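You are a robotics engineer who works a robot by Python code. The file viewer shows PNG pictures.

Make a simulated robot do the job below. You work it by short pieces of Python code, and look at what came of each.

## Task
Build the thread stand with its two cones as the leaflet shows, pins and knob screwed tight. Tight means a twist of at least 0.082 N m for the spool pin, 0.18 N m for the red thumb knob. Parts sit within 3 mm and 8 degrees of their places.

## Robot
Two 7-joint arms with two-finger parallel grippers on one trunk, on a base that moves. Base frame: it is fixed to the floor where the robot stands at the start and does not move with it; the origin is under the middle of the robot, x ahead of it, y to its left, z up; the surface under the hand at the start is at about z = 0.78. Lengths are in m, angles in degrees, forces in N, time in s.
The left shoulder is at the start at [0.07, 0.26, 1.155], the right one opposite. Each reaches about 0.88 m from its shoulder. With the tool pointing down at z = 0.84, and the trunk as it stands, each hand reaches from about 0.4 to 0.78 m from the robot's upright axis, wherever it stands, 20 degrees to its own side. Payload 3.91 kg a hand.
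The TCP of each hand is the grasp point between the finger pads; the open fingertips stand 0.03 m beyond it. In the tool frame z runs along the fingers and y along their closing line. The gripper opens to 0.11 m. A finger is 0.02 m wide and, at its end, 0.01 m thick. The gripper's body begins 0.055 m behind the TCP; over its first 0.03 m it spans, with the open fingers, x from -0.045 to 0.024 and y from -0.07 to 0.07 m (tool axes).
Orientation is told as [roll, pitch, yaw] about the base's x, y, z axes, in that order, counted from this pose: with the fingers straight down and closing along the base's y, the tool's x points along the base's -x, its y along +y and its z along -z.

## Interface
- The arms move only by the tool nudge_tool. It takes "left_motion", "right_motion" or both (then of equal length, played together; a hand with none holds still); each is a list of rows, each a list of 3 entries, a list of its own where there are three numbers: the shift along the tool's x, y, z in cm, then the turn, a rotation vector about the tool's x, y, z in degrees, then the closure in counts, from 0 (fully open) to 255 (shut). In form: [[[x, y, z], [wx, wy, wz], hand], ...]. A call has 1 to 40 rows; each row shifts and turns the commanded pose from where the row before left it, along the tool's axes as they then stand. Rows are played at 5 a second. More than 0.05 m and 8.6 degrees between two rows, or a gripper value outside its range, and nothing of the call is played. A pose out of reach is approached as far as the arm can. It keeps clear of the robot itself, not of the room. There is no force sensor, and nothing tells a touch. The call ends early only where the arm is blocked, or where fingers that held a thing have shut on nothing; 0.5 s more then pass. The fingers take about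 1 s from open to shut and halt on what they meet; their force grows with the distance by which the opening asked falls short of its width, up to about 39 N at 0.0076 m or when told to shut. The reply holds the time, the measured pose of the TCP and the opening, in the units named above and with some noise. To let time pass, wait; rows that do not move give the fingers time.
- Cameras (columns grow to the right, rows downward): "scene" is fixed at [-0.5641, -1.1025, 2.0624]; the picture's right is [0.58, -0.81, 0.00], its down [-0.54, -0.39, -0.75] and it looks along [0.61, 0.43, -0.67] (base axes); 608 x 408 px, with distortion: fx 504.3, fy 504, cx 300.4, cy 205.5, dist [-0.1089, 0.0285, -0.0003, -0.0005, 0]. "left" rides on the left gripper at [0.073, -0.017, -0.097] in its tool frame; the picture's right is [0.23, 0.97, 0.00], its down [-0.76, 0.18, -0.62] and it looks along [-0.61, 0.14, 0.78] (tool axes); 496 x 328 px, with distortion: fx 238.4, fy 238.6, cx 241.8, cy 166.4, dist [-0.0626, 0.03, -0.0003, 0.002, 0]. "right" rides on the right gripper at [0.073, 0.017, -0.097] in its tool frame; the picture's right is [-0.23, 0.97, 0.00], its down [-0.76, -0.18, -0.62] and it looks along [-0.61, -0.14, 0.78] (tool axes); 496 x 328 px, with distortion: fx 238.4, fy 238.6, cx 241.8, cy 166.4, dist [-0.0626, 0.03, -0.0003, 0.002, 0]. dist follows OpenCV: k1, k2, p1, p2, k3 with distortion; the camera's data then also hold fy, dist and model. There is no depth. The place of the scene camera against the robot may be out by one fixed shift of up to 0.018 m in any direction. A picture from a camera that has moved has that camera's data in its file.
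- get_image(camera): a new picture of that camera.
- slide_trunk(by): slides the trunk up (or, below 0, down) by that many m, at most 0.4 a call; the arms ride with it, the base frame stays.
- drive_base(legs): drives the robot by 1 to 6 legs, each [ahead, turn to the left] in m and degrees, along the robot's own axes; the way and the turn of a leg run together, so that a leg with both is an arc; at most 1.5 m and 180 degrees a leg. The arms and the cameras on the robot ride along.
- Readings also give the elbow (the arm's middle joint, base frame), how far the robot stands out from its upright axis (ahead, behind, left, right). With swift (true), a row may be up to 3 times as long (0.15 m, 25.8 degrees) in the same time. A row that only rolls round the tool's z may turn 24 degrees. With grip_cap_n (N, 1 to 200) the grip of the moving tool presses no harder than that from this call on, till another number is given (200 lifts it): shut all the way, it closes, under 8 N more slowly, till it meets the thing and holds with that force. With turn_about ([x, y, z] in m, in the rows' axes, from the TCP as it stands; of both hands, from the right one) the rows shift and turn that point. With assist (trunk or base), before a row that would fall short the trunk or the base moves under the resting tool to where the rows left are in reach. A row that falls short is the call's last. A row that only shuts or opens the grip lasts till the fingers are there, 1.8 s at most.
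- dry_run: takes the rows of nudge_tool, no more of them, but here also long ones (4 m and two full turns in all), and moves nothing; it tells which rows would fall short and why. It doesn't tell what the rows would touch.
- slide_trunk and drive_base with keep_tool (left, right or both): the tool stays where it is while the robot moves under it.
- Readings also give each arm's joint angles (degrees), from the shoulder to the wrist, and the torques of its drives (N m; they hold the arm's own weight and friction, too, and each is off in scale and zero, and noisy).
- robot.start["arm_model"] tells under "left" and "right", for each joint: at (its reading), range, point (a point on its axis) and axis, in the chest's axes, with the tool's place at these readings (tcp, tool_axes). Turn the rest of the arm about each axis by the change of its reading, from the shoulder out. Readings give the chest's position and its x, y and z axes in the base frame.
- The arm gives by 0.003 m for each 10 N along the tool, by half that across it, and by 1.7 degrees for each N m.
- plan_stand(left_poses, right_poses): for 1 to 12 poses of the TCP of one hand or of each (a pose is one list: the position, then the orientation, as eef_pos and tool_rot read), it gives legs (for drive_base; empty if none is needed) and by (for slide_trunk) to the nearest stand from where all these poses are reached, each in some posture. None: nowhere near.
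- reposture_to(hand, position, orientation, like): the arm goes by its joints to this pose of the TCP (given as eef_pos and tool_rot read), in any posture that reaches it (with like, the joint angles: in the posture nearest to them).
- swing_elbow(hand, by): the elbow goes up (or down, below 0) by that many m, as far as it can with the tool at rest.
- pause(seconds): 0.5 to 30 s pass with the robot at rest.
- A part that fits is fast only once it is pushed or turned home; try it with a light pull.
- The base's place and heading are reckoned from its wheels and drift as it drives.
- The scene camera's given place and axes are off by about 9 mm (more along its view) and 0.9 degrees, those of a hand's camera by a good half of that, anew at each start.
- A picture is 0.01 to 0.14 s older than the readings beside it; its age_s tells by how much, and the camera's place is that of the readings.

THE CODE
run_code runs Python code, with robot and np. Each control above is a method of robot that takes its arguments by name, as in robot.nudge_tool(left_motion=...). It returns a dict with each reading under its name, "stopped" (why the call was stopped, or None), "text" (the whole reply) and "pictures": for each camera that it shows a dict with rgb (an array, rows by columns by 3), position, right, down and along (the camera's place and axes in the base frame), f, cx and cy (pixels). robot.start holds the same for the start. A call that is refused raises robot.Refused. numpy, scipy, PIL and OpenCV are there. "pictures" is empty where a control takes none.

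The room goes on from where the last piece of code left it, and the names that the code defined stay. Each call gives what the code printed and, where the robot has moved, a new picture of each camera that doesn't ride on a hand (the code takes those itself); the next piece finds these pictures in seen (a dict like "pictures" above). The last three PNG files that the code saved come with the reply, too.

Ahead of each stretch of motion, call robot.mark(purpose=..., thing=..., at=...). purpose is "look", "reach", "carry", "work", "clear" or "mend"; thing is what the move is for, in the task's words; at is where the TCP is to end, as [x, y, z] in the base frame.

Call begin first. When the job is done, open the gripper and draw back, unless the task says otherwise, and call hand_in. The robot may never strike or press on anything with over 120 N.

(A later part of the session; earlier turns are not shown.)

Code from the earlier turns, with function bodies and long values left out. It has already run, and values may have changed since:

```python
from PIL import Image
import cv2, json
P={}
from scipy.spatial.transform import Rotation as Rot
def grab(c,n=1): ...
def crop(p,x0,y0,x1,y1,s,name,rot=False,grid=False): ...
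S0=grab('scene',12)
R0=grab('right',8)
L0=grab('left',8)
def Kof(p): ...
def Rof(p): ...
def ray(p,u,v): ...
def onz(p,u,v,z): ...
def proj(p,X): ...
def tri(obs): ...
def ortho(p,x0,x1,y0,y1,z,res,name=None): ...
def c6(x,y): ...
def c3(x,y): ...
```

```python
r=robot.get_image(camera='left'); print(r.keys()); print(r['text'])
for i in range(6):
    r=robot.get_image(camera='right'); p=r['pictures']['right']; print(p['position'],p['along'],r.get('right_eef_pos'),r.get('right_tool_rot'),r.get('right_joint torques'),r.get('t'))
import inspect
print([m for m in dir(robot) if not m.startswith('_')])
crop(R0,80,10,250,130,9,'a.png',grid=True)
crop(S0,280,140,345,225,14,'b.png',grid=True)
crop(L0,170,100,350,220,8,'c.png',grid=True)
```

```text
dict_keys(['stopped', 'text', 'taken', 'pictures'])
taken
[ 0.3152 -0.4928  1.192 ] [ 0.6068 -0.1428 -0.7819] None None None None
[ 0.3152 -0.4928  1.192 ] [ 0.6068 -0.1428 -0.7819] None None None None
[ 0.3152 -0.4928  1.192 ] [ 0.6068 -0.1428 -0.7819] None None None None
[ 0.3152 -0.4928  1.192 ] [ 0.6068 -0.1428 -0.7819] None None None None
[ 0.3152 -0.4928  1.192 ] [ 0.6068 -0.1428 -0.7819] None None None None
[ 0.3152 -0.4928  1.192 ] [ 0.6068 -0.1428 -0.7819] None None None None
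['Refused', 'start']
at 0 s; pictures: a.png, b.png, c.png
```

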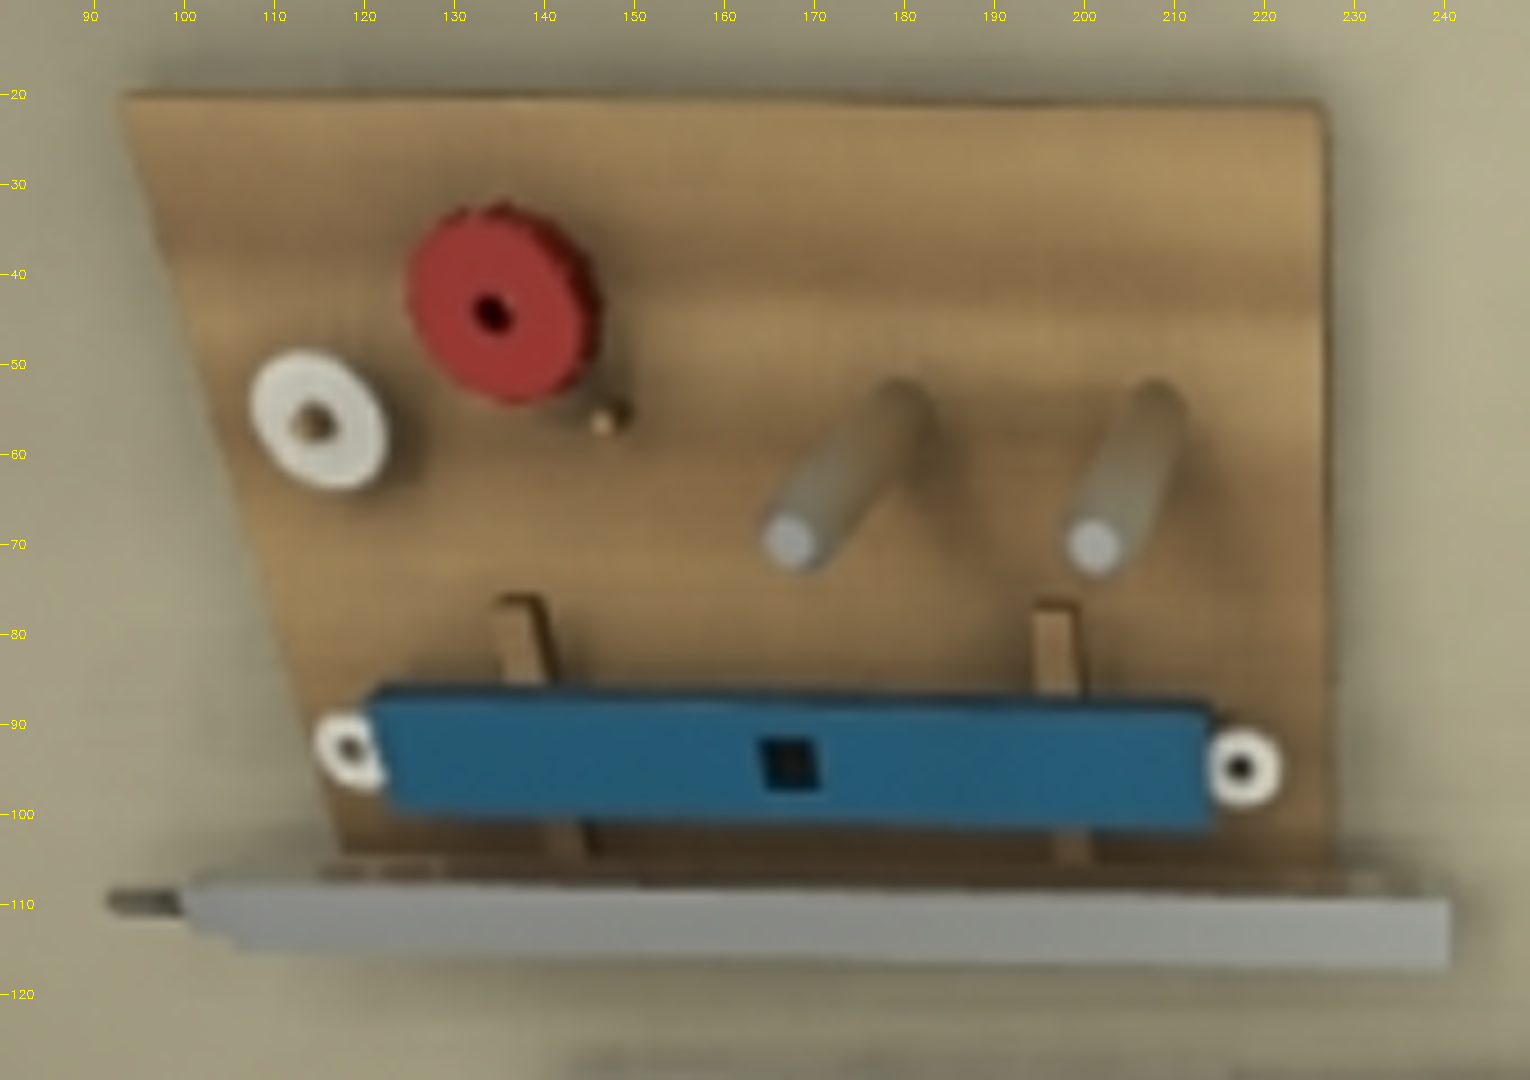

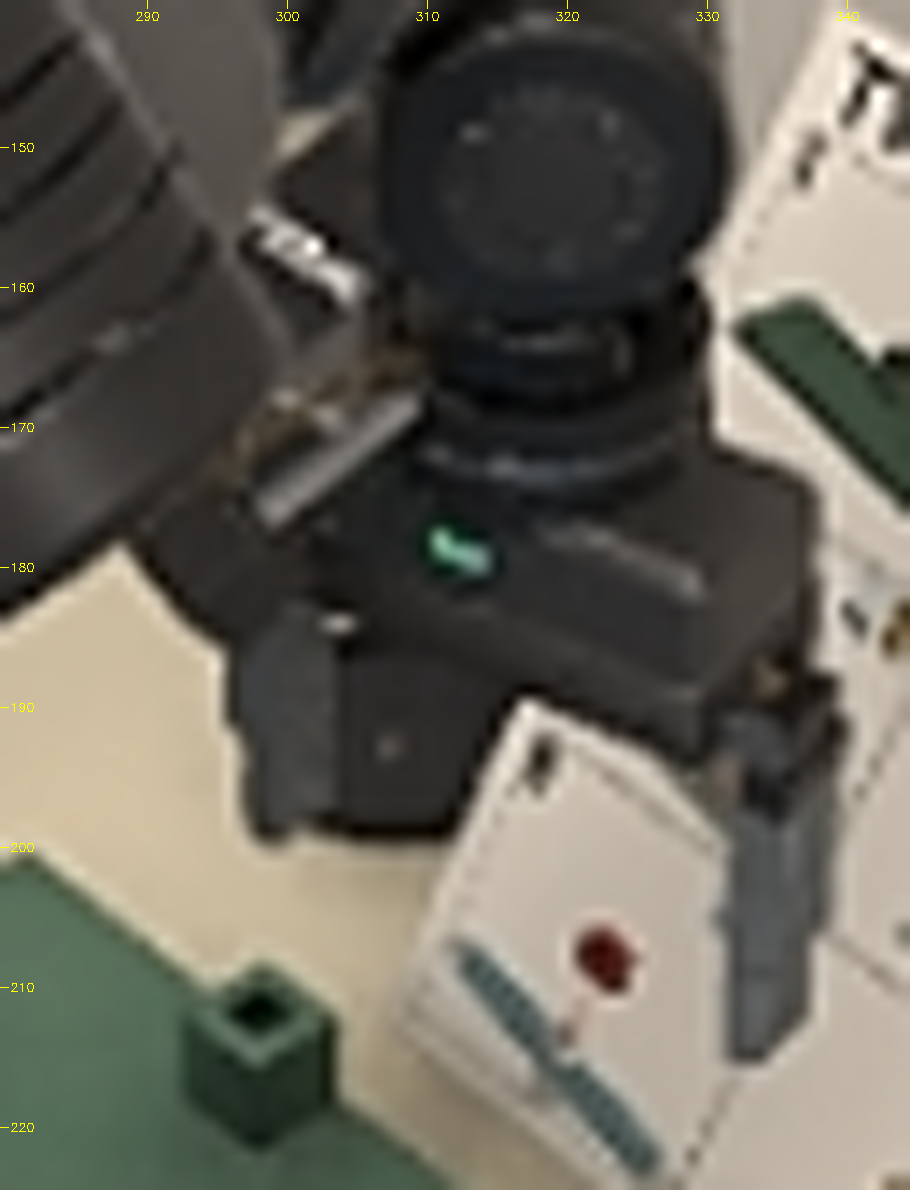

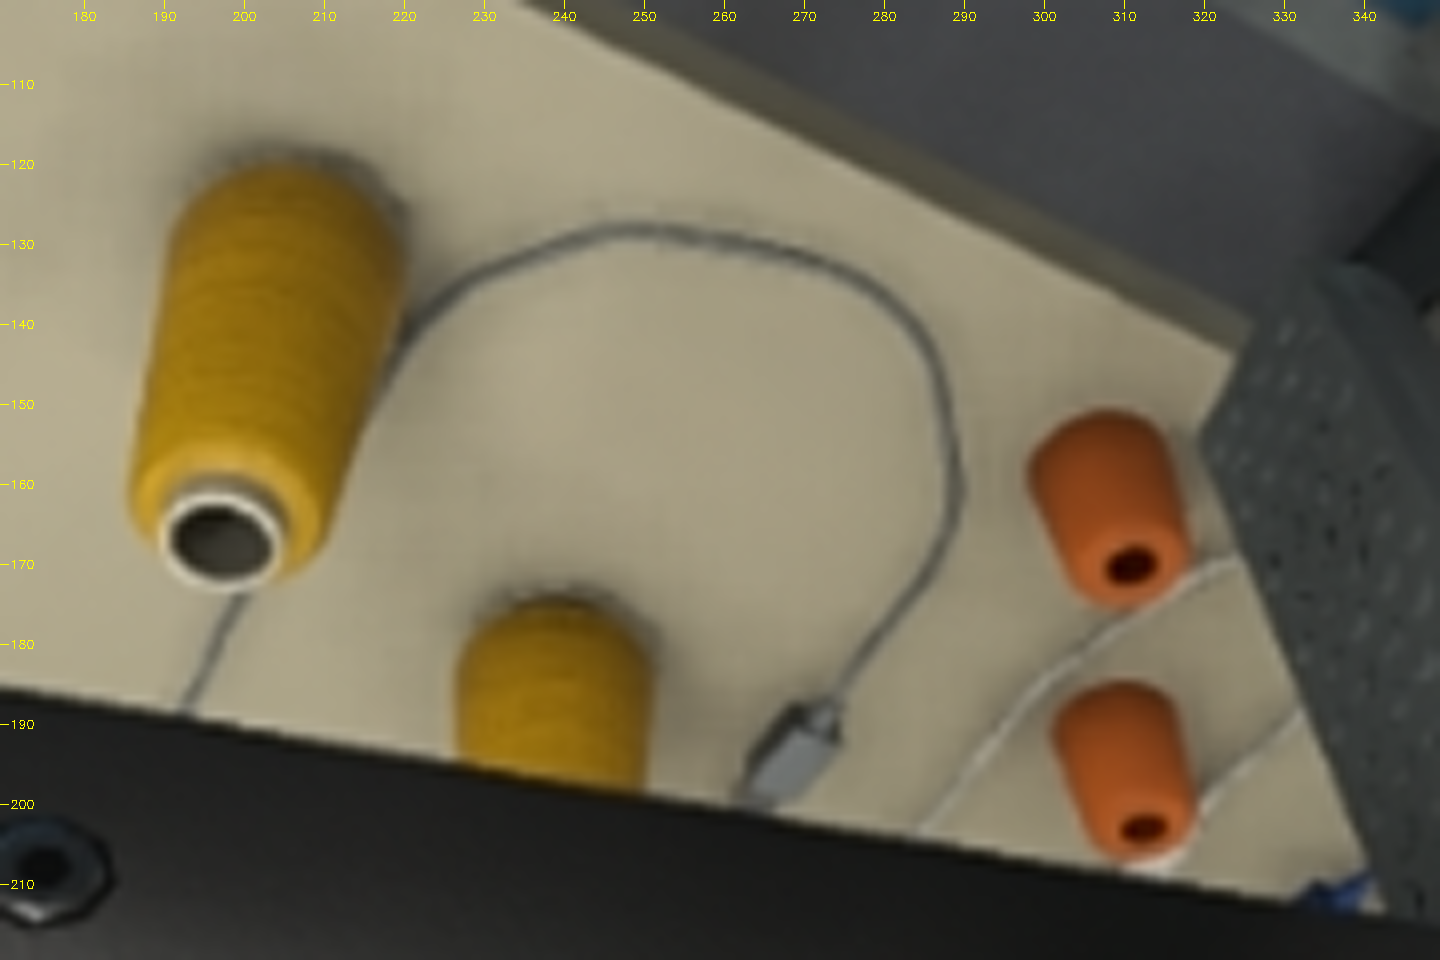

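```python
from scipy.optimize import least_squares
AM=robot.start['arm_model']
R00=np.diag([-1.,1,-1])
def rpy2R(rpy): return Rot.from_euler('xyz',rpy,degrees=True).as_matrix()@R00
def R2rpy(R): return Rot.from_matrix(R@R00.T).as_euler('xyz',degrees=True)
def rod(a,t):
    K=np.array([[0,-a[2],a[1]],[a[2],0,-a[0]],[-a[1],a[0],0]]); return np.eye(3)+np.sin(t)*K+(1-np.cos(t))*K@K
def fk(h,q,allp=False):
    m=AM[h]; R=np.eye(3); t=np.zeros(3); pts=[];axs=[]
    for i in range(7):
        a=np.array(m['axis'][i]); a=a/np.linalg.norm(a); p=np.array(m['point'][i])
        pts.append(R@p+t); axs.append(R@a)
        Ri=rod(a,np.radians(q[i]-m['at'][i])); t=t+R@(p-Ri@p); R=R@Ri
    P=R@np.array(m['tcp'])+t; Rt=R@np.array(m['tool_axes']).T
    return (P,Rt,np.array(pts),np.array(axs)) if allp else (P,Rt)
def ik(h,P,R,q0,it=150):
    lo,hi=np.array(AM[h]['range']).T; q=np.array(q0,float)
    for k in range(it):
        p,r,pts,axs=fk(h,q,True)
        e=np.r_[P-p,0.3*Rot.from_matrix(R@r.T).as_rotvec()]
        J=np.r_[np.cross(axs,p-pts).T,0.3*axs.T]
        Jp=J.T@np.linalg.inv(J@J.T+1e-4*np.eye(6))
        g=np.exp(-(q-lo)/10)-np.exp(-(hi-q)/10)
        dq=np.degrees(Jp@e)+((np.eye(7)-Jp@J)@g*15 if k<it-8 else 0)
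        dq*=min(1,10/np.abs(dq).max()); q=np.clip(q+dq,lo,hi)
    return q,np.linalg.norm(e),np.minimum(q-lo,hi-q).min()
def Rz(a): return Rot.from_euler('z',a,degrees=True).as_matrix()
def test(h,P,rpy,stand,q0=None,it=50):
    Rc=Rz(stand[2]); c=np.array([stand[0],stand[1],stand[3]])
    return ik(h,Rc.T@(np.array(P)-c),Rc.T@rpy2R(rpy),AM[h]['at'] if q0 is None else q0,it)
Lp={'dishA':[0.74,0.13,0.81],'dishB':[0.70,-0.26,0.81],'h1':[0.487,0.115,0.83],'h2':[0.572,0.155,0.83],'c1':[0.475,-0.092,0.87],'c2':[0.588,0,0.87],'sL':[0.515,-0.24,0.82],'sLhi':[0.515,-0.24,1.0],'sR':[0.48,-0.372,0.82],'sRhi':[0.48,-0.372,1.0]}
Rp={'dishB':[0.70,-0.26,0.81],'c1':[0.475,-0.092,0.87],'sL':[0.515,-0.24,0.87],'sR':[0.48,-0.372,0.82],'pin':[0.39,-0.565,0.86],'knob':[0.35,-0.665,0.82],'washer':[0.357,-0.70,0.82],'mast':[0.45,-0.7,0.83],'top':[0.55,-0.32,1.08]}
def arc(d,a):
    t=np.radians(a); return (d,0) if abs(t)<1e-6 else (d*np.sin(t)/t,d*(1-np.cos(t))/t)
for d,a,zc in [(0,0,1.155),(0.08,-14,1.155),(0.1,-20,1.155),(0.12,-20,1.155),(0.1,-28,1.155)]:
    st=(*arc(d,a),a,zc); print('stand',np.round(st,3))
    for h,D in (('left',Lp),('right',Rp)):
        s=''
        for k,v in D.items():
            q,e,m=test(h,v,[0,0,-14],st); s+=' %s:%s(el%d)'%(k,'%d'%m if e<2e-3 else 'X%.0f'%(e*1e3),q[3])
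        print('  ',h,s)
print(robot.plan_stand(left_poses=[v+[0,0,-14] for k,v in Lp.items()],right_poses=[v+[0,0,-14] for k,v in Rp.items() if k not in('dishB','c1')])['text'])
```

```text
stand [0.    0.    0.    1.155]
   left  dishA:X239(el7) dishB:X281(el15) h1:X63(el106) h2:X145(el89) c1:X4(el84) c2:X81(el73) sL:X239(el42) sLhi:X198(el50) sR:X390(el24) sRhi:X359(el34)
   right  dishB:X262(el62) c1:X189(el114) sL:X64(el106) sR:0(el108) pin:26(el106) knob:29(el91) washer:23(el83) mast:4(el69) top:X13(el91)
stand [  0.079  -0.01  -14.      1.155]
   left  dishA:X194(el81) dishB:X206(el9) h1:2(el135) h2:X97(el121) c1:15(el113) c2:X14(el108) sL:X19(el72) sLhi:0(el79) sR:X244(el47) sRhi:X199(el54)
   right  dishB:X333(el76) c1:X260(el126) sL:X147(el113) sR:X67(el112) pin:14(el112) knob:13(el98) washer:10(el90) mast:1(el76) top:X84(el97)
stand [  0.098  -0.017 -20.      1.155]
   left  dishA:X174(el92) dishB:X93(el35) h1:X6(el144) h2:X79(el130) c1:20(el123) c2:0(el118) sL:6(el84) sLhi:9(el90) sR:X157(el52) sRhi:X122(el60)
   right  dishB:X380(el80) c1:X294(el129) sL:X191(el114) sR:X115(el112) pin:9(el111) knob:7(el98) washer:6(el91) mast:X21(el75) top:X133(el97)
stand [  0.118  -0.021 -20.      1.155]
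   left  dishA:X161(el96) dishB:X55(el45) h1:X37(el144) h2:X61(el134) c1:17(el126) c2:3(el122) sL:7(el87) sLhi:10(el93) sR:X150(el55) sRhi:X116(el63)
   right  dishB:X364(el83) c1:X291(el133) sL:X180(el118) sR:X106(el116) pin:10(el115) knob:10(el102) washer:8(el94) mast:0(el80) top:X117(el102)
stand [  0.096  -0.024 -28.      1.155]
   left  dishA:X181(el98) dishB:X31(el57) h1:X63(el144) h2:X76(el136) c1:12(el131) c2:2(el126) sL:15(el95) sLhi:19(el100) sR:X32(el61) sRhi:X11(el69)
   right  dishB:X465(el82) c1:X348(el129) sL:X266(el112) sR:X193(el107) pin:1(el104) knob:0(el93) washer:X12(el85) mast:X95(el68) top:X219(el93)
legs: [[0.0, -45.0], [0.1061, 0.0], [0.0, 15.0]]
by: 0.1
at 0 s; pictures: scene
```

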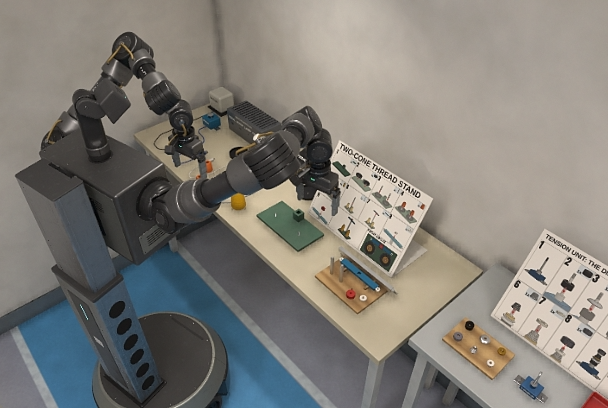

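```python
def mkrows(P0,Rm,wps):
    # wps: list of (P,R,grip) -> one row each
    rows=[];P=np.array(P0,float);R=Rm
    for Pn,Rn,g in wps:
        rows.append([[float(x) for x in np.round(R.T@(np.array(Pn)-P)*100,4)],[float(x) for x in np.round(Rot.from_matrix(R.T@Rn).as_rotvec(degrees=True),4)],float(g)])
        P=np.array(Pn,float);R=Rn
    return rows
ST=robot.start
def dry(h,seq,stand=None):
    P0=np.array(ST[h+'_eef_pos']);Rm=rpy2R(ST[h+'_tool_rot']);w=[]
    for P,o in seq:
        R=rpy2R(o) if np.ndim(o)==1 else o
        if stand is not None:
            Rc=Rz(stand[2]); c=np.array([stand[0],stand[1],stand[3]])
            Rn=np.array(ST['chest axes']).T; cn=np.array(ST['chest position'])
            P=Rn@Rc.T@(np.array(P)-c)+cn; R=Rn@Rc.T@R
        w.append((P,R,0))
    return robot.dry_run(**{h+'_motion':mkrows(P0,Rm,w)})
r=dry('left',[([0.74,0.13,0.95],[0,0,-14]),([0.74,0.13,0.81],[0,0,-14])],(0.075,-0.075,-30,1.255)); print(r)
def ik2(h,P,R,q0,w=1e-3):
    lo,hi=np.array(AM[h]['range']).T
    def f(q):
        p,r=fk(h,q); return np.r_[p-P,0.3*Rot.from_matrix(r@R.T).as_rotvec(),w*np.exp(-(q-lo)/20),w*np.exp(-(hi-q)/20)]
    def jac(q):
        p,r,pts,axs=fk(h,q,True); J=np.r_[np.cross(axs,p-pts).T,0.3*axs.T]*np.pi/180
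        return np.r_[J,np.diag(-w/20*np.exp(-(q-lo)/20)),np.diag(w/20*np.exp(-(hi-q)/20))]
    s=least_squares(f,np.clip(q0,lo+.01,hi-.01),jac,bounds=(lo,hi),max_nfev=80,gtol=1e-12)
    return s.x,np.linalg.norm(s.fun[:6]),np.minimum(s.x-lo,hi-s.x)[:6].min()
for h,sg in (('left',1),('right',-1)):
  for z in (-0.44,-0.33,-0.15):
    print(h,'z rel chest',z,' y=',np.round(np.arange(0.5,-0.41,-0.1)*sg,1))
    for x in (0.8,0.7,0.6,0.5,0.4,0.3):
        s='%.1f '%x
        for y in np.arange(0.5,-0.41,-0.1)*sg:
            q,e,m=ik2(h,np.array([x,y,z]),rpy2R([0,0,0]),AM[h]['at'])
            s+=('%3d/%4d '%(m,q[6]) if e<2e-3 else '   ---   ')
        print(s)
```

```text
{'stopped': None, 'text': 'left hand would fall short: row 1, 2 (row 1: joint 5, 7 at its end (1 is at the shoulder); short by 0.258 m and 6.0 degrees; another posture of the arm reaches the last pose; with assist the robot looks for a place from which the rows are in reach)', 'left hand would fall short': 'row 1, 2 (row 1: joint 5, 7 at its end (1 is at the shoulder); short by 0.258 m and 6.0 degrees; another posture of the arm reaches the last pose; with assist the robot looks for a place from which the rows are in reach)', 'pictures': {}}
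left z rel chest -0.44  y= [ 0.5  0.4  0.3  0.2  0.1  0.  -0.1 -0.2 -0.3 -0.4]
0.8    ---      ---      ---      ---      ---      ---      ---      ---      ---      ---   
0.7    ---      ---      ---      ---      ---      ---      ---      ---      ---      ---   
0.6    ---      ---      ---      ---      ---      ---      ---      ---      ---      ---   
0.5    ---      ---      ---      ---      ---     3/-171    ---      ---      ---      ---   
0.4    ---      ---      ---      ---    13/-169  14/-164   1/-166    ---      ---      ---   
0.3    ---      ---      ---    12/-166  19/-153  12/-149   1/-154    ---      ---      ---   
left z rel chest -0.33  y= [ 0.5  0.4  0.3  0.2  0.1  0.  -0.1 -0.2 -0.3 -0.4]
0.8    ---      ---      ---      ---      ---      ---      ---      ---      ---      ---   
0.7    ---      ---      ---      ---      ---      ---      ---      ---      ---      ---   
0.6    ---      ---      ---      ---      ---      ---      ---      ---      ---      ---   
0.5    ---      ---      ---      ---     1/-171  11/-168   0/-170    ---      ---      ---   
0.4    ---      ---      ---     0/-171  22/-162  16/-157   3/-159    ---      ---      ---   
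0.3    ---      ---      ---      ---     5/-139  11/-137   0/-142    ---      ---      ---   
left z rel chest -0.15  y= [ 0.5  0.4  0.3  0.2  0.1  0.  -0.1 -0.2 -0.3 -0.4]
0.8    ---      ---      ---      ---      ---      ---      ---      ---      ---      ---   
0.7    ---      ---      ---      ---      ---      ---      ---      ---      ---      ---   
0.6    ---      ---      ---      ---      ---      ---      ---      ---      ---      ---   
0.5    ---      ---      ---      ---     9/-171  14/-165   1/-162    ---      ---      ---   
0.4    ---      ---      ---    11/-169  17/-158  20/-152   7/-152    ---      ---      ---   
0.3    ---      ---      ---      ---     0/-137  13/-132   5/-135    ---      ---      ---   
right z rel chest -0.44  y= [-0.5 -0.4 -0.3 -0.2 -0.1 -0.   0.1  0.2  0.3  0.4]
0.8    ---      ---      ---      ---      ---      ---      ---      ---      ---      ---   
0.7    ---      ---      ---      ---      ---      ---      ---      ---      ---      ---   
0.6    ---      ---      ---      ---      ---      ---      ---      ---      ---      ---   
0.5    ---      ---      ---      ---      ---      ---      ---      ---      ---      ---   
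0.4    ---      ---      ---      ---      ---      ---      ---      ---      ---      ---   
0.3  27/ 119    ---      ---      ---      ---      ---      ---      ---      ---      ---   
right z rel chest -0.33  y= [-0.5 -0.4 -0.3 -0.2 -0.1 -0.   0.1  0.2  0.3  0.4]
0.8    ---      ---      ---      ---      ---      ---      ---      ---      ---      ---   
0.7    ---      ---      ---      ---      ---      ---      ---      ---      ---      ---   
0.6    ---      ---      ---      ---      ---      ---      ---      ---      ---      ---   
0.5   4/ 133   1/ 147    ---      ---      ---      ---      ---      ---      ---      ---   
0.4  14/ 133   7/ 151   0/ 170    ---      ---      ---      ---      ---      ---      ---   
0.3  15/ 130   4/ 153    ---      ---      ---      ---      ---      ---      ---      ---   
right z rel chest -0.15  y= [-0.5 -0.4 -0.3 -0.2 -0.1 -0.   0.1  0.2  0.3  0.4]
0.8    ---      ---      ---      ---      ---      ---      ---      ---      ---      ---   
0.7    ---      ---      ---      ---      ---      ---      ---      ---      ---      ---   
0.6   1/ 116   0/ 127    ---      ---      ---      ---      ---      ---      ---      ---   
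0.5  13/ 126   9/ 143   3/ 158    ---      ---      ---      ---      ---      ---      ---   
0.4  19/ 132  16/ 153    ---      ---      ---      ---      ---      ---      ---      ---   
0.3  10/ 134    ---      ---      ---      ---      ---      ---      ---      ---      ---
at 0 s; pictures: scene
```

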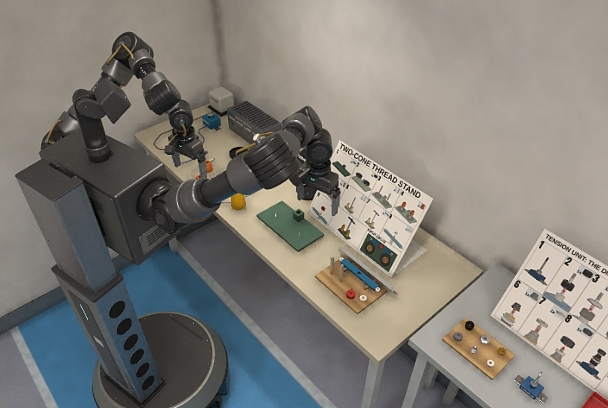

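```python
for h in ('left','right'):
    p,r,pts,axs=fk(h,np.zeros(7),True); print(h,p,R2rpy(r)); print(np.c_[pts,axs])
rng=np.random.default_rng(0)
def allik(h,P,R,n=40):
    lo,hi=np.array(AM[h]['range']).T; out=[]
    for i in range(n):
        q,e,m=ik2(h,np.array(P),R,rng.uniform(lo,hi))
        if e<1e-3 and not any(np.abs(q-o[0]).max()<25 for o in out): out.append((q,m))
    return sorted(out,key=lambda o:-o[1])
import time; t0=time.time()
for h,P_ in (('left',[0.5,0.0,-0.33]),('left',[0.6,0.25,-0.33]),('left',[0.4,0.3,-0.33]),('left',[0.5,-0.15,-0.33]),('left',[0.7,0.15,-0.33]),('right',[0.5,-0.3,-0.33]),('right',[0.38,-0.6,-0.33]),('right',[0.55,-0.3,-0.08])):
    print(h,P_)
    for q,m in allik(h,P_,rpy2R([0,0,0])): print('   ',np.round(q).astype(int),int(m),'elbow',fk(h,q,True)[2][3])
print(time.time()-t0)
```

```text
left [ 0.07    0.2601 -0.8778] [-0.0184 -0.0075 -0.0118]
[[ 0.0699  0.1881  0.      0.     -1.      0.0003]
 [ 0.0699  0.2604 -0.      1.     -0.      0.0001]
 [ 0.07    0.2604 -0.1135 -0.0002  0.0003  1.    ]
 [ 0.101   0.2603 -0.3784 -0.0001 -1.      0.0003]
 [ 0.0701  0.2602 -0.6104  1.     -0.      0.0002]
 [ 0.0701  0.2603 -0.6878 -0.0001 -1.      0.0003]
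 [ 0.07    0.2602 -0.7428 -0.0001  0.0003  1.    ]]
right [ 0.0698 -0.2601 -0.8779] [-0.017  -0.0105  0.0057]
[[ 0.0699 -0.1875  0.0001  0.     -1.      0.0003]
 [ 0.0699 -0.2599  0.0001 -1.     -0.0001 -0.0001]
 [ 0.0699 -0.26   -0.1134  0.0001 -0.0003 -1.    ]
 [ 0.1009 -0.2601 -0.3783  0.0001 -1.      0.0002]
 [ 0.0698 -0.2601 -0.6104 -1.     -0.0002 -0.0001]
 [ 0.0699 -0.26   -0.6879  0.0002 -1.      0.0002]
 [ 0.0698 -0.2601 -0.7429  0.0002 -0.0003 -1.    ]]
left [0.5, 0.0, -0.33]
    [ 108  -11 -136   90  -41   17 -169] 11 elbow [0.4268 0.1695 0.0922]
left [0.6, 0.25, -0.33]
    [  97   23 -121   78  -64   12  146] 20 elbow [0.4274 0.3847 0.0294]
    [ 103  -22  134   81   53   17 -150] 0 elbow [0.4246 0.1379 0.0574]
left [0.4, 0.3, -0.33]
    [ 101   44 -123  128  -65   -9  169] 16 elbow [0.3566 0.5064 0.037 ]
    [-66 146  33 128 -44  -8 170] 0 elbow [0.3756 0.4582 0.1074]
left [0.5, -0.15, -0.33]
left [0.7, 0.15, -0.33]
    [  61   -6    5   36  -45 -100   48] 14 elbow [ 0.4152  0.2205 -0.1527]
    [  57   -9  -13   44   26 -103  -11] 11 elbow [ 0.4004  0.1944 -0.1747]
    [  56   -8   -2   47  -11 -104   19] 11 elbow [ 0.3982  0.2057 -0.1826]
    [  89  -11  147   24   57   50 -119] 0 elbow [ 0.4445  0.2078 -0.0318]
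    [  90   -9 -147   25  -56   49  140] 0 elbow [ 0.441   0.1854 -0.028 ]
right [0.5, -0.3, -0.33]
    [ 100   39 -120  105  -65    1  155] 19 elbow [ 0.3803 -0.4754  0.0368]
    [ 107  -23  134  107   51    5 -169] 0 elbow [ 0.4183 -0.1327  0.0814]
right [0.38, -0.6, -0.33]
    [-44 115   2 101 -44  10 116] 22 elbow [ 0.2032 -0.6022  0.0958]
    [107  21 125 100  47   9 150] 22 elbow [ 0.4043 -0.4176  0.0867]
    [ 104   81 -121   97  -73    0  106] 11 elbow [ 0.1579 -0.6292  0.0059]
right [0.55, -0.3, -0.08]
    [ 133   29 -131   94  -70   36  147] 13 elbow [ 0.3347 -0.4217  0.219 ]
    [ 134  -19  132   95   62   38 -160] 3 elbow [ 0.3481 -0.1556  0.2366]
5.811046838760376
at 0 s; pictures: none, as the robot has not moved
```

```python
def ikfree(h,P,R,q0,w=1e-3):
    old=AM[h]['range'][6]; AM[h]['range'][6]=[-2000,2000]
    try: return ik2(h,P,R,q0,w)
    finally: AM[h]['range'][6]=old
QA=[105,20,-125,95,-55,15,180]
for h,sg,q0 in (('left',1,QA),('right',-1,[-40,125,5,101,-50,15,130])):
  for z in (-0.5,-0.42,-0.33,-0.2,-0.1):
    print(h,'z rel chest',z,' y=',np.round(np.arange(0.7,-0.31,-0.1)*sg,1))
    for x in (0.7,0.6,0.5,0.4,0.3):
        s='%.1f '%x
        for y in np.arange(0.7,-0.31,-0.1)*sg:
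            q,e,m=ikfree(h,np.array([x,y,z]),rpy2R([0,0,0]),q0)
            s+=('%3d/%4d '%(m,q[6]) if e<2e-3 else '   ---   ')
        print(s)
```

```text
left z rel chest -0.5  y= [ 0.7  0.6  0.5  0.4  0.3  0.2  0.1  0.  -0.1 -0.2 -0.3]
0.7    ---      ---      ---      ---      ---      ---      ---      ---      ---      ---      ---   
0.6    ---      ---    21/ 104  27/ 113  27/ 126  25/ 135  20/ 139    ---      ---      ---      ---   
0.5    ---    31/  94  30/ 110  29/ 125  27/ 140  26/ 152  25/ 160  16/ 161   2/ 101    ---      ---   
0.4  34/  82  33/  98  31/ 114  29/ 131  27/ 149  25/ 166  24/ 177  18/ 181   5/ 174    ---      ---   
0.3  39/  84  38/  98  35/ 113  27/ 133  22/ 157  22/ 181  20/ 195  15/ 199   3/ 194    ---      ---   
left z rel chest -0.42  y= [ 0.7  0.6  0.5  0.4  0.3  0.2  0.1  0.  -0.1 -0.2 -0.3]
0.7    ---      ---      ---      ---      ---      ---      ---      ---      ---      ---      ---   
0.6    ---     0/ 106  23/ 105  24/ 121  24/ 135  23/ 145  22/ 151   8/ 151    ---      ---      ---   
0.5  17/  83  24/  98  24/ 116  24/ 133  24/ 148  24/ 161  24/ 170  17/ 173   2/ 167    ---      ---   
0.4  25/  84  24/ 102  23/ 121  23/ 140  22/ 160  23/ 177  23/ 188  18/ 193   4/ 189    ---      ---   
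0.3  27/  84  26/ 101  24/ 121  14/ 145   8/ 173   9/ 197  16/ 209  12/ 212   1/ 207    ---      ---   
left z rel chest -0.33  y= [ 0.7  0.6  0.5  0.4  0.3  0.2  0.1  0.  -0.1 -0.2 -0.3]
0.7    ---      ---      ---      ---     8/ 122   6/ 132    ---      ---      ---      ---      ---   
0.6    ---    10/  90  18/ 109  19/ 126  21/ 141  22/ 152  22/ 158  11/ 160    ---      ---      ---   
0.5  16/  78  16/ 101  17/ 120  19/ 139  21/ 155  23/ 168  24/ 178  18/ 182   3/ 178    ---      ---   
0.4  13/  84  12/ 105  14/ 126  16/ 148  16/ 169  16/ 186  23/ 197  18/ 201   4/ 198    ---      ---   
0.3  16/  86  20/ 108   7/ 129   3/ 157    ---      ---     5/ 220  11/ 222   0/ 217    ---      ---   
left z rel chest -0.2  y= [ 0.7  0.6  0.5  0.4  0.3  0.2  0.1  0.  -0.1 -0.2 -0.3]
0.7    ---      ---      ---      ---     4/ 120   4/ 131    ---      ---      ---      ---      ---   
0.6    ---     0/  85  10/ 109  14/ 128  17/ 143  20/ 155  21/ 162  12/ 165    ---      ---      ---   
0.5   3/  72   5/ 101   9/ 122  13/ 142  18/ 159  22/ 172  25/ 182  19/ 186   4/ 184    ---      ---   
0.4   0/  83   0/ 107   2/ 130  10/ 153   9/ 174  10/ 191  17/ 201  20/ 206   6/ 204    ---      ---   
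0.3    ---      ---      ---      ---      ---      ---     0/ 219  13/ 227   3/ 223    ---      ---   
left z rel chest -0.1  y= [ 0.7  0.6  0.5  0.4  0.3  0.2  0.1  0.  -0.1 -0.2 -0.3]
0.7    ---      ---      ---      ---      ---      ---      ---      ---      ---      ---      ---   
0.6    ---      ---     3/ 102   9/ 123  13/ 139  16/ 152  18/ 160   9/ 163    ---      ---      ---   
0.5    ---     0/  95   3/ 118   9/ 139  15/ 156  21/ 170  25/ 180  19/ 185   4/ 184    ---      ---   
0.4    ---      ---      ---     6/ 151  12/ 172  13/ 189  19/ 200  22/ 205   8/ 204    ---      ---   
0.3    ---      ---      ---      ---      ---      ---     2/ 222  15/ 225   8/ 223    ---      ---   
right z rel chest -0.5  y= [-0.7 -0.6 -0.5 -0.4 -0.3 -0.2 -0.1 -0.   0.1  0.2  0.3]
0.7    ---      ---      ---      ---      ---      ---      ---      ---      ---      ---      ---   
0.6    ---      ---      ---      ---      ---      ---      ---      ---      ---      ---      ---   
0.5    ---      ---      ---      ---      ---      ---      ---      ---      ---      ---      ---   
0.4    ---      ---      ---      ---      ---      ---      ---      ---      ---      ---      ---   
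0.3    ---      ---      ---      ---      ---      ---      ---      ---      ---      ---      ---   
right z rel chest -0.42  y= [-0.7 -0.6 -0.5 -0.4 -0.3 -0.2 -0.1 -0.   0.1  0.2  0.3]
0.7    ---      ---      ---      ---      ---      ---      ---      ---      ---      ---      ---   
0.6    ---      ---      ---      ---      ---      ---      ---      ---      ---      ---      ---   
0.5    ---      ---      ---      ---      ---      ---      ---      ---      ---      ---      ---   
0.4    ---      ---      ---      ---      ---      ---      ---      ---      ---      ---      ---   
0.3  11/  98  14/ 109   3/ 127    ---      ---      ---      ---      ---      ---      ---      ---   
right z rel chest -0.33  y= [-0.7 -0.6 -0.5 -0.4 -0.3 -0.2 -0.1 -0.   0.1  0.2  0.3]
0.7    ---      ---      ---      ---      ---      ---      ---      ---      ---      ---      ---   
0.6    ---      ---      ---      ---      ---      ---      ---      ---      ---      ---      ---   
0.5    ---     3/ 123   4/ 134   1/ 147    ---      ---      ---      ---      ---      ---      ---   
0.4  13/ 105  18/ 116  14/ 133   7/ 151   0/ 170    ---      ---      ---      ---      ---      ---   
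0.3  39/  97  32/ 112  15/ 130   4/ 153    ---      ---      ---      ---      ---      ---      ---   
right z rel chest -0.2  y= [-0.7 -0.6 -0.5 -0.4 -0.3 -0.2 -0.1 -0.   0.1  0.2  0.3]
0.7    ---      ---      ---      ---      ---      ---      ---      ---      ---      ---      ---   
0.6    ---     1/ 121   2/ 121   0/ 132    ---      ---      ---      ---      ---      ---      ---   
0.5  12/ 106  16/ 113  14/ 128  10/ 145   2/ 160    ---      ---      ---      ---      ---      ---   
0.4  24/  99  24/ 115  22/ 133  15/ 154   8/ 174    ---      ---      ---      ---      ---      ---   
0.3  26/  97  25/ 114   9/ 134    ---      ---      ---      ---      ---      ---      ---      ---   
right z rel chest -0.1  y= [-0.7 -0.6 -0.5 -0.4 -0.3 -0.2 -0.1 -0.   0.1  0.2  0.3]
0.7    ---      ---      ---      ---      ---      ---      ---      ---      ---      ---      ---   
0.6    ---      ---     0/ 105   0/ 119    ---      ---      ---      ---      ---      ---      ---   
0.5   7/  99  10/ 107  10/ 124   7/ 141   1/ 156    ---      ---      ---      ---      ---      ---   
0.4  16/  94  16/ 111  16/ 131  14/ 151   8/ 172   0/ 188    ---      ---      ---      ---      ---   
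0.3  17/  92  16/ 110  12/ 133   0/ 157    ---      ---      ---      ---      ---      ---      ---
at 0 s; pictures: none, as the robot has not moved
```

```python
print('dishB',onz(S0,307.2,192.8,0.78),'dishA',onz(S0,238,153,0.79))
Lp={'dishA':[0.75,0.11,0.81],'dishB':[0.70,-0.27,0.81],'h1':[0.487,0.115,0.83],'h1hi':[0.487,0.115,0.90],'h2':[0.572,0.155,0.83],'c1':[0.475,-0.092,0.87],'c1hi':[0.475,-0.092,0.97],'c2':[0.588,0,0.87],'sL':[0.515,-0.24,0.82],'sLhi':[0.515,-0.24,1.0],'sR':[0.48,-0.372,0.82],'sRhi':[0.48,-0.372,1.0]}
Rp={'sL':[0.515,-0.24,0.87],'sR':[0.48,-0.372,0.86],'pin':[0.39,-0.565,0.86],'knob':[0.35,-0.665,0.82],'washer':[0.357,-0.70,0.82],'arm':[0.43,-0.645,0.83],'top':[0.55,-0.32,1.08]}
def pol(d,a): return d*np.cos(np.radians(a)),d*np.sin(np.radians(a))
for st in [(*pol(0.11,-32),-32,1.255),(*pol(0.11,-32),-32,1.295),(*pol(0.14,-32),-32,1.295),(*arc(0.115,-35),-35,1.295),(0.075,-0.075,-30,1.255),(0.07,-0.13,-23,1.275),(0.06,-0.19,-15,1.255)]:
    print('stand',np.round(st,3))
    Rc=Rz(st[2]); c=np.array([st[0],st[1],st[3]])
    for h,D in (('left',Lp),('right',Rp)):
        s=''
        for k,v in D.items():
            q,e,m=ikfree(h,Rc.T@(np.array(v)-c),rpy2R([0,0,0]),QA); s+=' %s:%s(el%d)'%(k,'%d'%m if e<2e-3 else 'X%.0f'%(e*1e3),q[3])
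        print('  ',h,s)
```

```text
dishB [ 0.6858 -0.2466  0.78  ] dishA [0.7214 0.1414 0.79  ]
stand [  0.093  -0.058 -32.      1.255]
   left  dishA:26(el86) dishB:22(el47) h1:4(el139) h1hi:X26(el143) h2:17(el126) c1:12(el131) c1hi:3(el140) c2:19(el124) sL:23(el95) sLhi:26(el111) sR:8(el63) sRhi:10(el82)
   right  sL:9(el80) sR:23(el90) pin:23(el95) knob:25(el81) washer:25(el72) arm:24(el68) top:15(el83)
stand [  0.093  -0.058 -32.      1.295]
   left  dishA:29(el81) dishB:22(el36) h1:11(el132) h1hi:0(el143) h2:23(el120) c1:18(el125) c1hi:6(el137) c2:22(el119) sL:24(el89) sLhi:25(el109) sR:7(el55) sRhi:10(el80)
   right  sL:8(el74) sR:23(el85) pin:25(el90) knob:27(el75) washer:27(el65) arm:25(el61) top:15(el83)
stand [  0.119  -0.074 -32.      1.295]
   left  dishA:29(el87) dishB:24(el52) h1:8(el135) h1hi:X16(el143) h2:19(el124) c1:13(el130) c1hi:0(el143) c2:19(el124) sL:23(el95) sLhi:25(el115) sR:9(el64) sRhi:10(el87)
   right  sL:9(el81) sR:23(el92) pin:24(el97) knob:27(el83) washer:27(el75) arm:26(el72) top:16(el90)
stand [  0.108  -0.034 -35.      1.295]
   left  dishA:29(el86) dishB:24(el40) h1:8(el135) h1hi:X14(el143) h2:19(el124) c1:17(el126) c1hi:5(el138) c2:22(el121) sL:23(el89) sLhi:25(el109) sR:7(el53) sRhi:9(el78)
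   right  sL:9(el76) sR:23(el84) pin:25(el86) knob:27(el69) washer:26(el57) arm:25(el54) top:15(el83)
stand [  0.075  -0.075 -30.      1.255]
   left  dishA:26(el79) dishB:22(el40) h1:7(el136) h1hi:X9(el143) h2:22(el121) c1:14(el129) c1hi:4(el139) c2:21(el120) sL:24(el94) sLhi:25(el109) sR:9(el63) sRhi:11(el82)
   right  sL:7(el76) sR:23(el88) pin:23(el95) knob:25(el83) washer:25(el74) arm:24(el69) top:14(el80)
stand [  0.07   -0.13  -23.      1.275]
   left  dishA:27(el67) dishB:18(el33) h1:15(el128) h1hi:5(el138) h2:26(el112) c1:17(el126) c1hi:6(el137) c2:22(el113) sL:23(el93) sLhi:25(el110) sR:9(el66) sRhi:10(el86)
   right  sL:8(el77) sR:23(el93) pin:23(el105) knob:26(el95) washer:26(el89) arm:25(el84) top:17(el87)
stand [  0.06   -0.19  -15.      1.255]
   left  dishA:25(el53) dishB:13(el30) h1:20(el123) h1hi:12(el131) h2:24(el104) c1:17(el126) c1hi:8(el135) c2:22(el108) sL:23(el95) sLhi:26(el111) sR:9(el73) sRhi:10(el91)
   right  sL:9(el80) sR:24(el100) pin:22(el118) knob:24(el111) washer:24(el105) arm:24(el100) top:19(el91)
at 0 s; pictures: none, as the robot has not moved
```

```python
LOG=[]; V={'S0':S0,'L0':L0,'R0':R0}
def upd(r,show=True):
    global ST
    ST=r; LOG.append({k:v for k,v in r.items() if k!='pictures'})
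    if show: print(r['text'])
    return r
def big(p,name,s=3): crop(p,0,0,p['rgb'].shape[1],p['rgb'].shape[0],s,name,grid=20)
robot.mark(purpose='reach',thing='black dish',at=[0.70,-0.27,0.82])
upd(robot.drive_base(legs=[[0,-31.6],[0.105,0]]))
V['L1']=grab('left',6); V['R1']=grab('right',6); V['S1']=grab('scene',6)
upd(robot.slide_trunk(by=0.14))
V['L2']=grab('left',6); V['R2']=grab('right',6); V['S2']=grab('scene',6)
for k in ('L1','L2','R1','R2'): print(k,V[k]['position'],V[k]['along'])
big(V['L1'],'a.png'); big(V['L2'],'b.png'); big(V['R1'],'c.png')
```

```text
t: 3.4
left_eef_pos: [0.3177, -0.2712, 1.0716]
left_tool_rot: [0.0, 0.0, -32.4]
left_gripper_width: 0.1099
left_joint angles: [128.4, -7.7, -88.8, 115.0, -67.8, 32.0, -140.5]
left_joint torques: [15.89, 8.41, 6.05, -4.57, -0.2, -0.14, 0.07]
left_elbow: [0.4878, -0.097, 1.3836]
right_eef_pos: [0.1412, -0.692, 1.0942]
right_tool_rot: [0.0, 0.1, -32.4]
right_gripper_width: 0.1101
right_joint angles: [-9.9, 130.6, 9.8, 112.5, -69.7, 35.1, 126.3]
right_joint torques: [9.72, 9.16, 7.3, -3.12, -0.33, 0.16, -0.06]
right_elbow: [-0.085, -0.5876, 1.3958]
trunk travel left (down, up): [-0.665, 0.275]
robot x, y, heading: [0.0877, -0.0554, -32.3]
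stands out: [0.442, 0.284, 0.324, 0.626]
chest position: [0.0857, -0.0539, 1.1563]
chest axes: [[0.8443, -0.5359, 0.0008], [0.5359, 0.8443, 0.0001], [-0.0007, 0.0003, 1.0]]
t: 5.7
left_eef_pos: [0.3188, -0.2731, 1.2125]
left_tool_rot: [0.0, 0.0, -32.4]
left_gripper_width: 0.1099
left_joint angles: [128.4, -7.7, -88.9, 114.9, -67.7, 31.9, -140.5]
left_joint torques: [16.19, 8.83, 6.35, -4.87, -0.28, 0.04, -0.01]
left_elbow: [0.4887, -0.0995, 1.5258]
right_eef_pos: [0.1405, -0.693, 1.2334]
right_tool_rot: [0.1, 0.2, -32.4]
right_gripper_width: 0.1101
right_joint angles: [-9.9, 130.4, 9.8, 112.7, -69.7, 35.0, 126.4]
right_joint torques: [9.59, 9.95, 7.25, -3.8, -0.34, 0.32, -0.1]
right_elbow: [-0.0831, -0.5935, 1.5352]
trunk travel left (down, up): [-0.805, 0.135]
robot x, y, heading: [0.0877, -0.0554, -32.3]
stands out: [0.444, 0.284, 0.324, 0.628]
chest position: [0.0869, -0.0553, 1.2961]
chest axes: [[0.8443, -0.5358, -0.0004], [0.5358, 0.8443, 0.0005], [0.0001, -0.0007, 1.0]]
L1 [ 0.2462 -0.2475  1.169 ] [ 0.5876 -0.2065 -0.7824]
L2 [ 0.2463 -0.2483  1.3086] [ 0.5881 -0.205  -0.7824]
R1 [ 0.0875 -0.6385  1.1917] [ 0.4368 -0.4445 -0.782 ]
R2 [ 0.088  -0.6392  1.3297] [ 0.4383 -0.4419 -0.7826]
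at 6 s; pictures: scene, a.png, b.png, c.png
```

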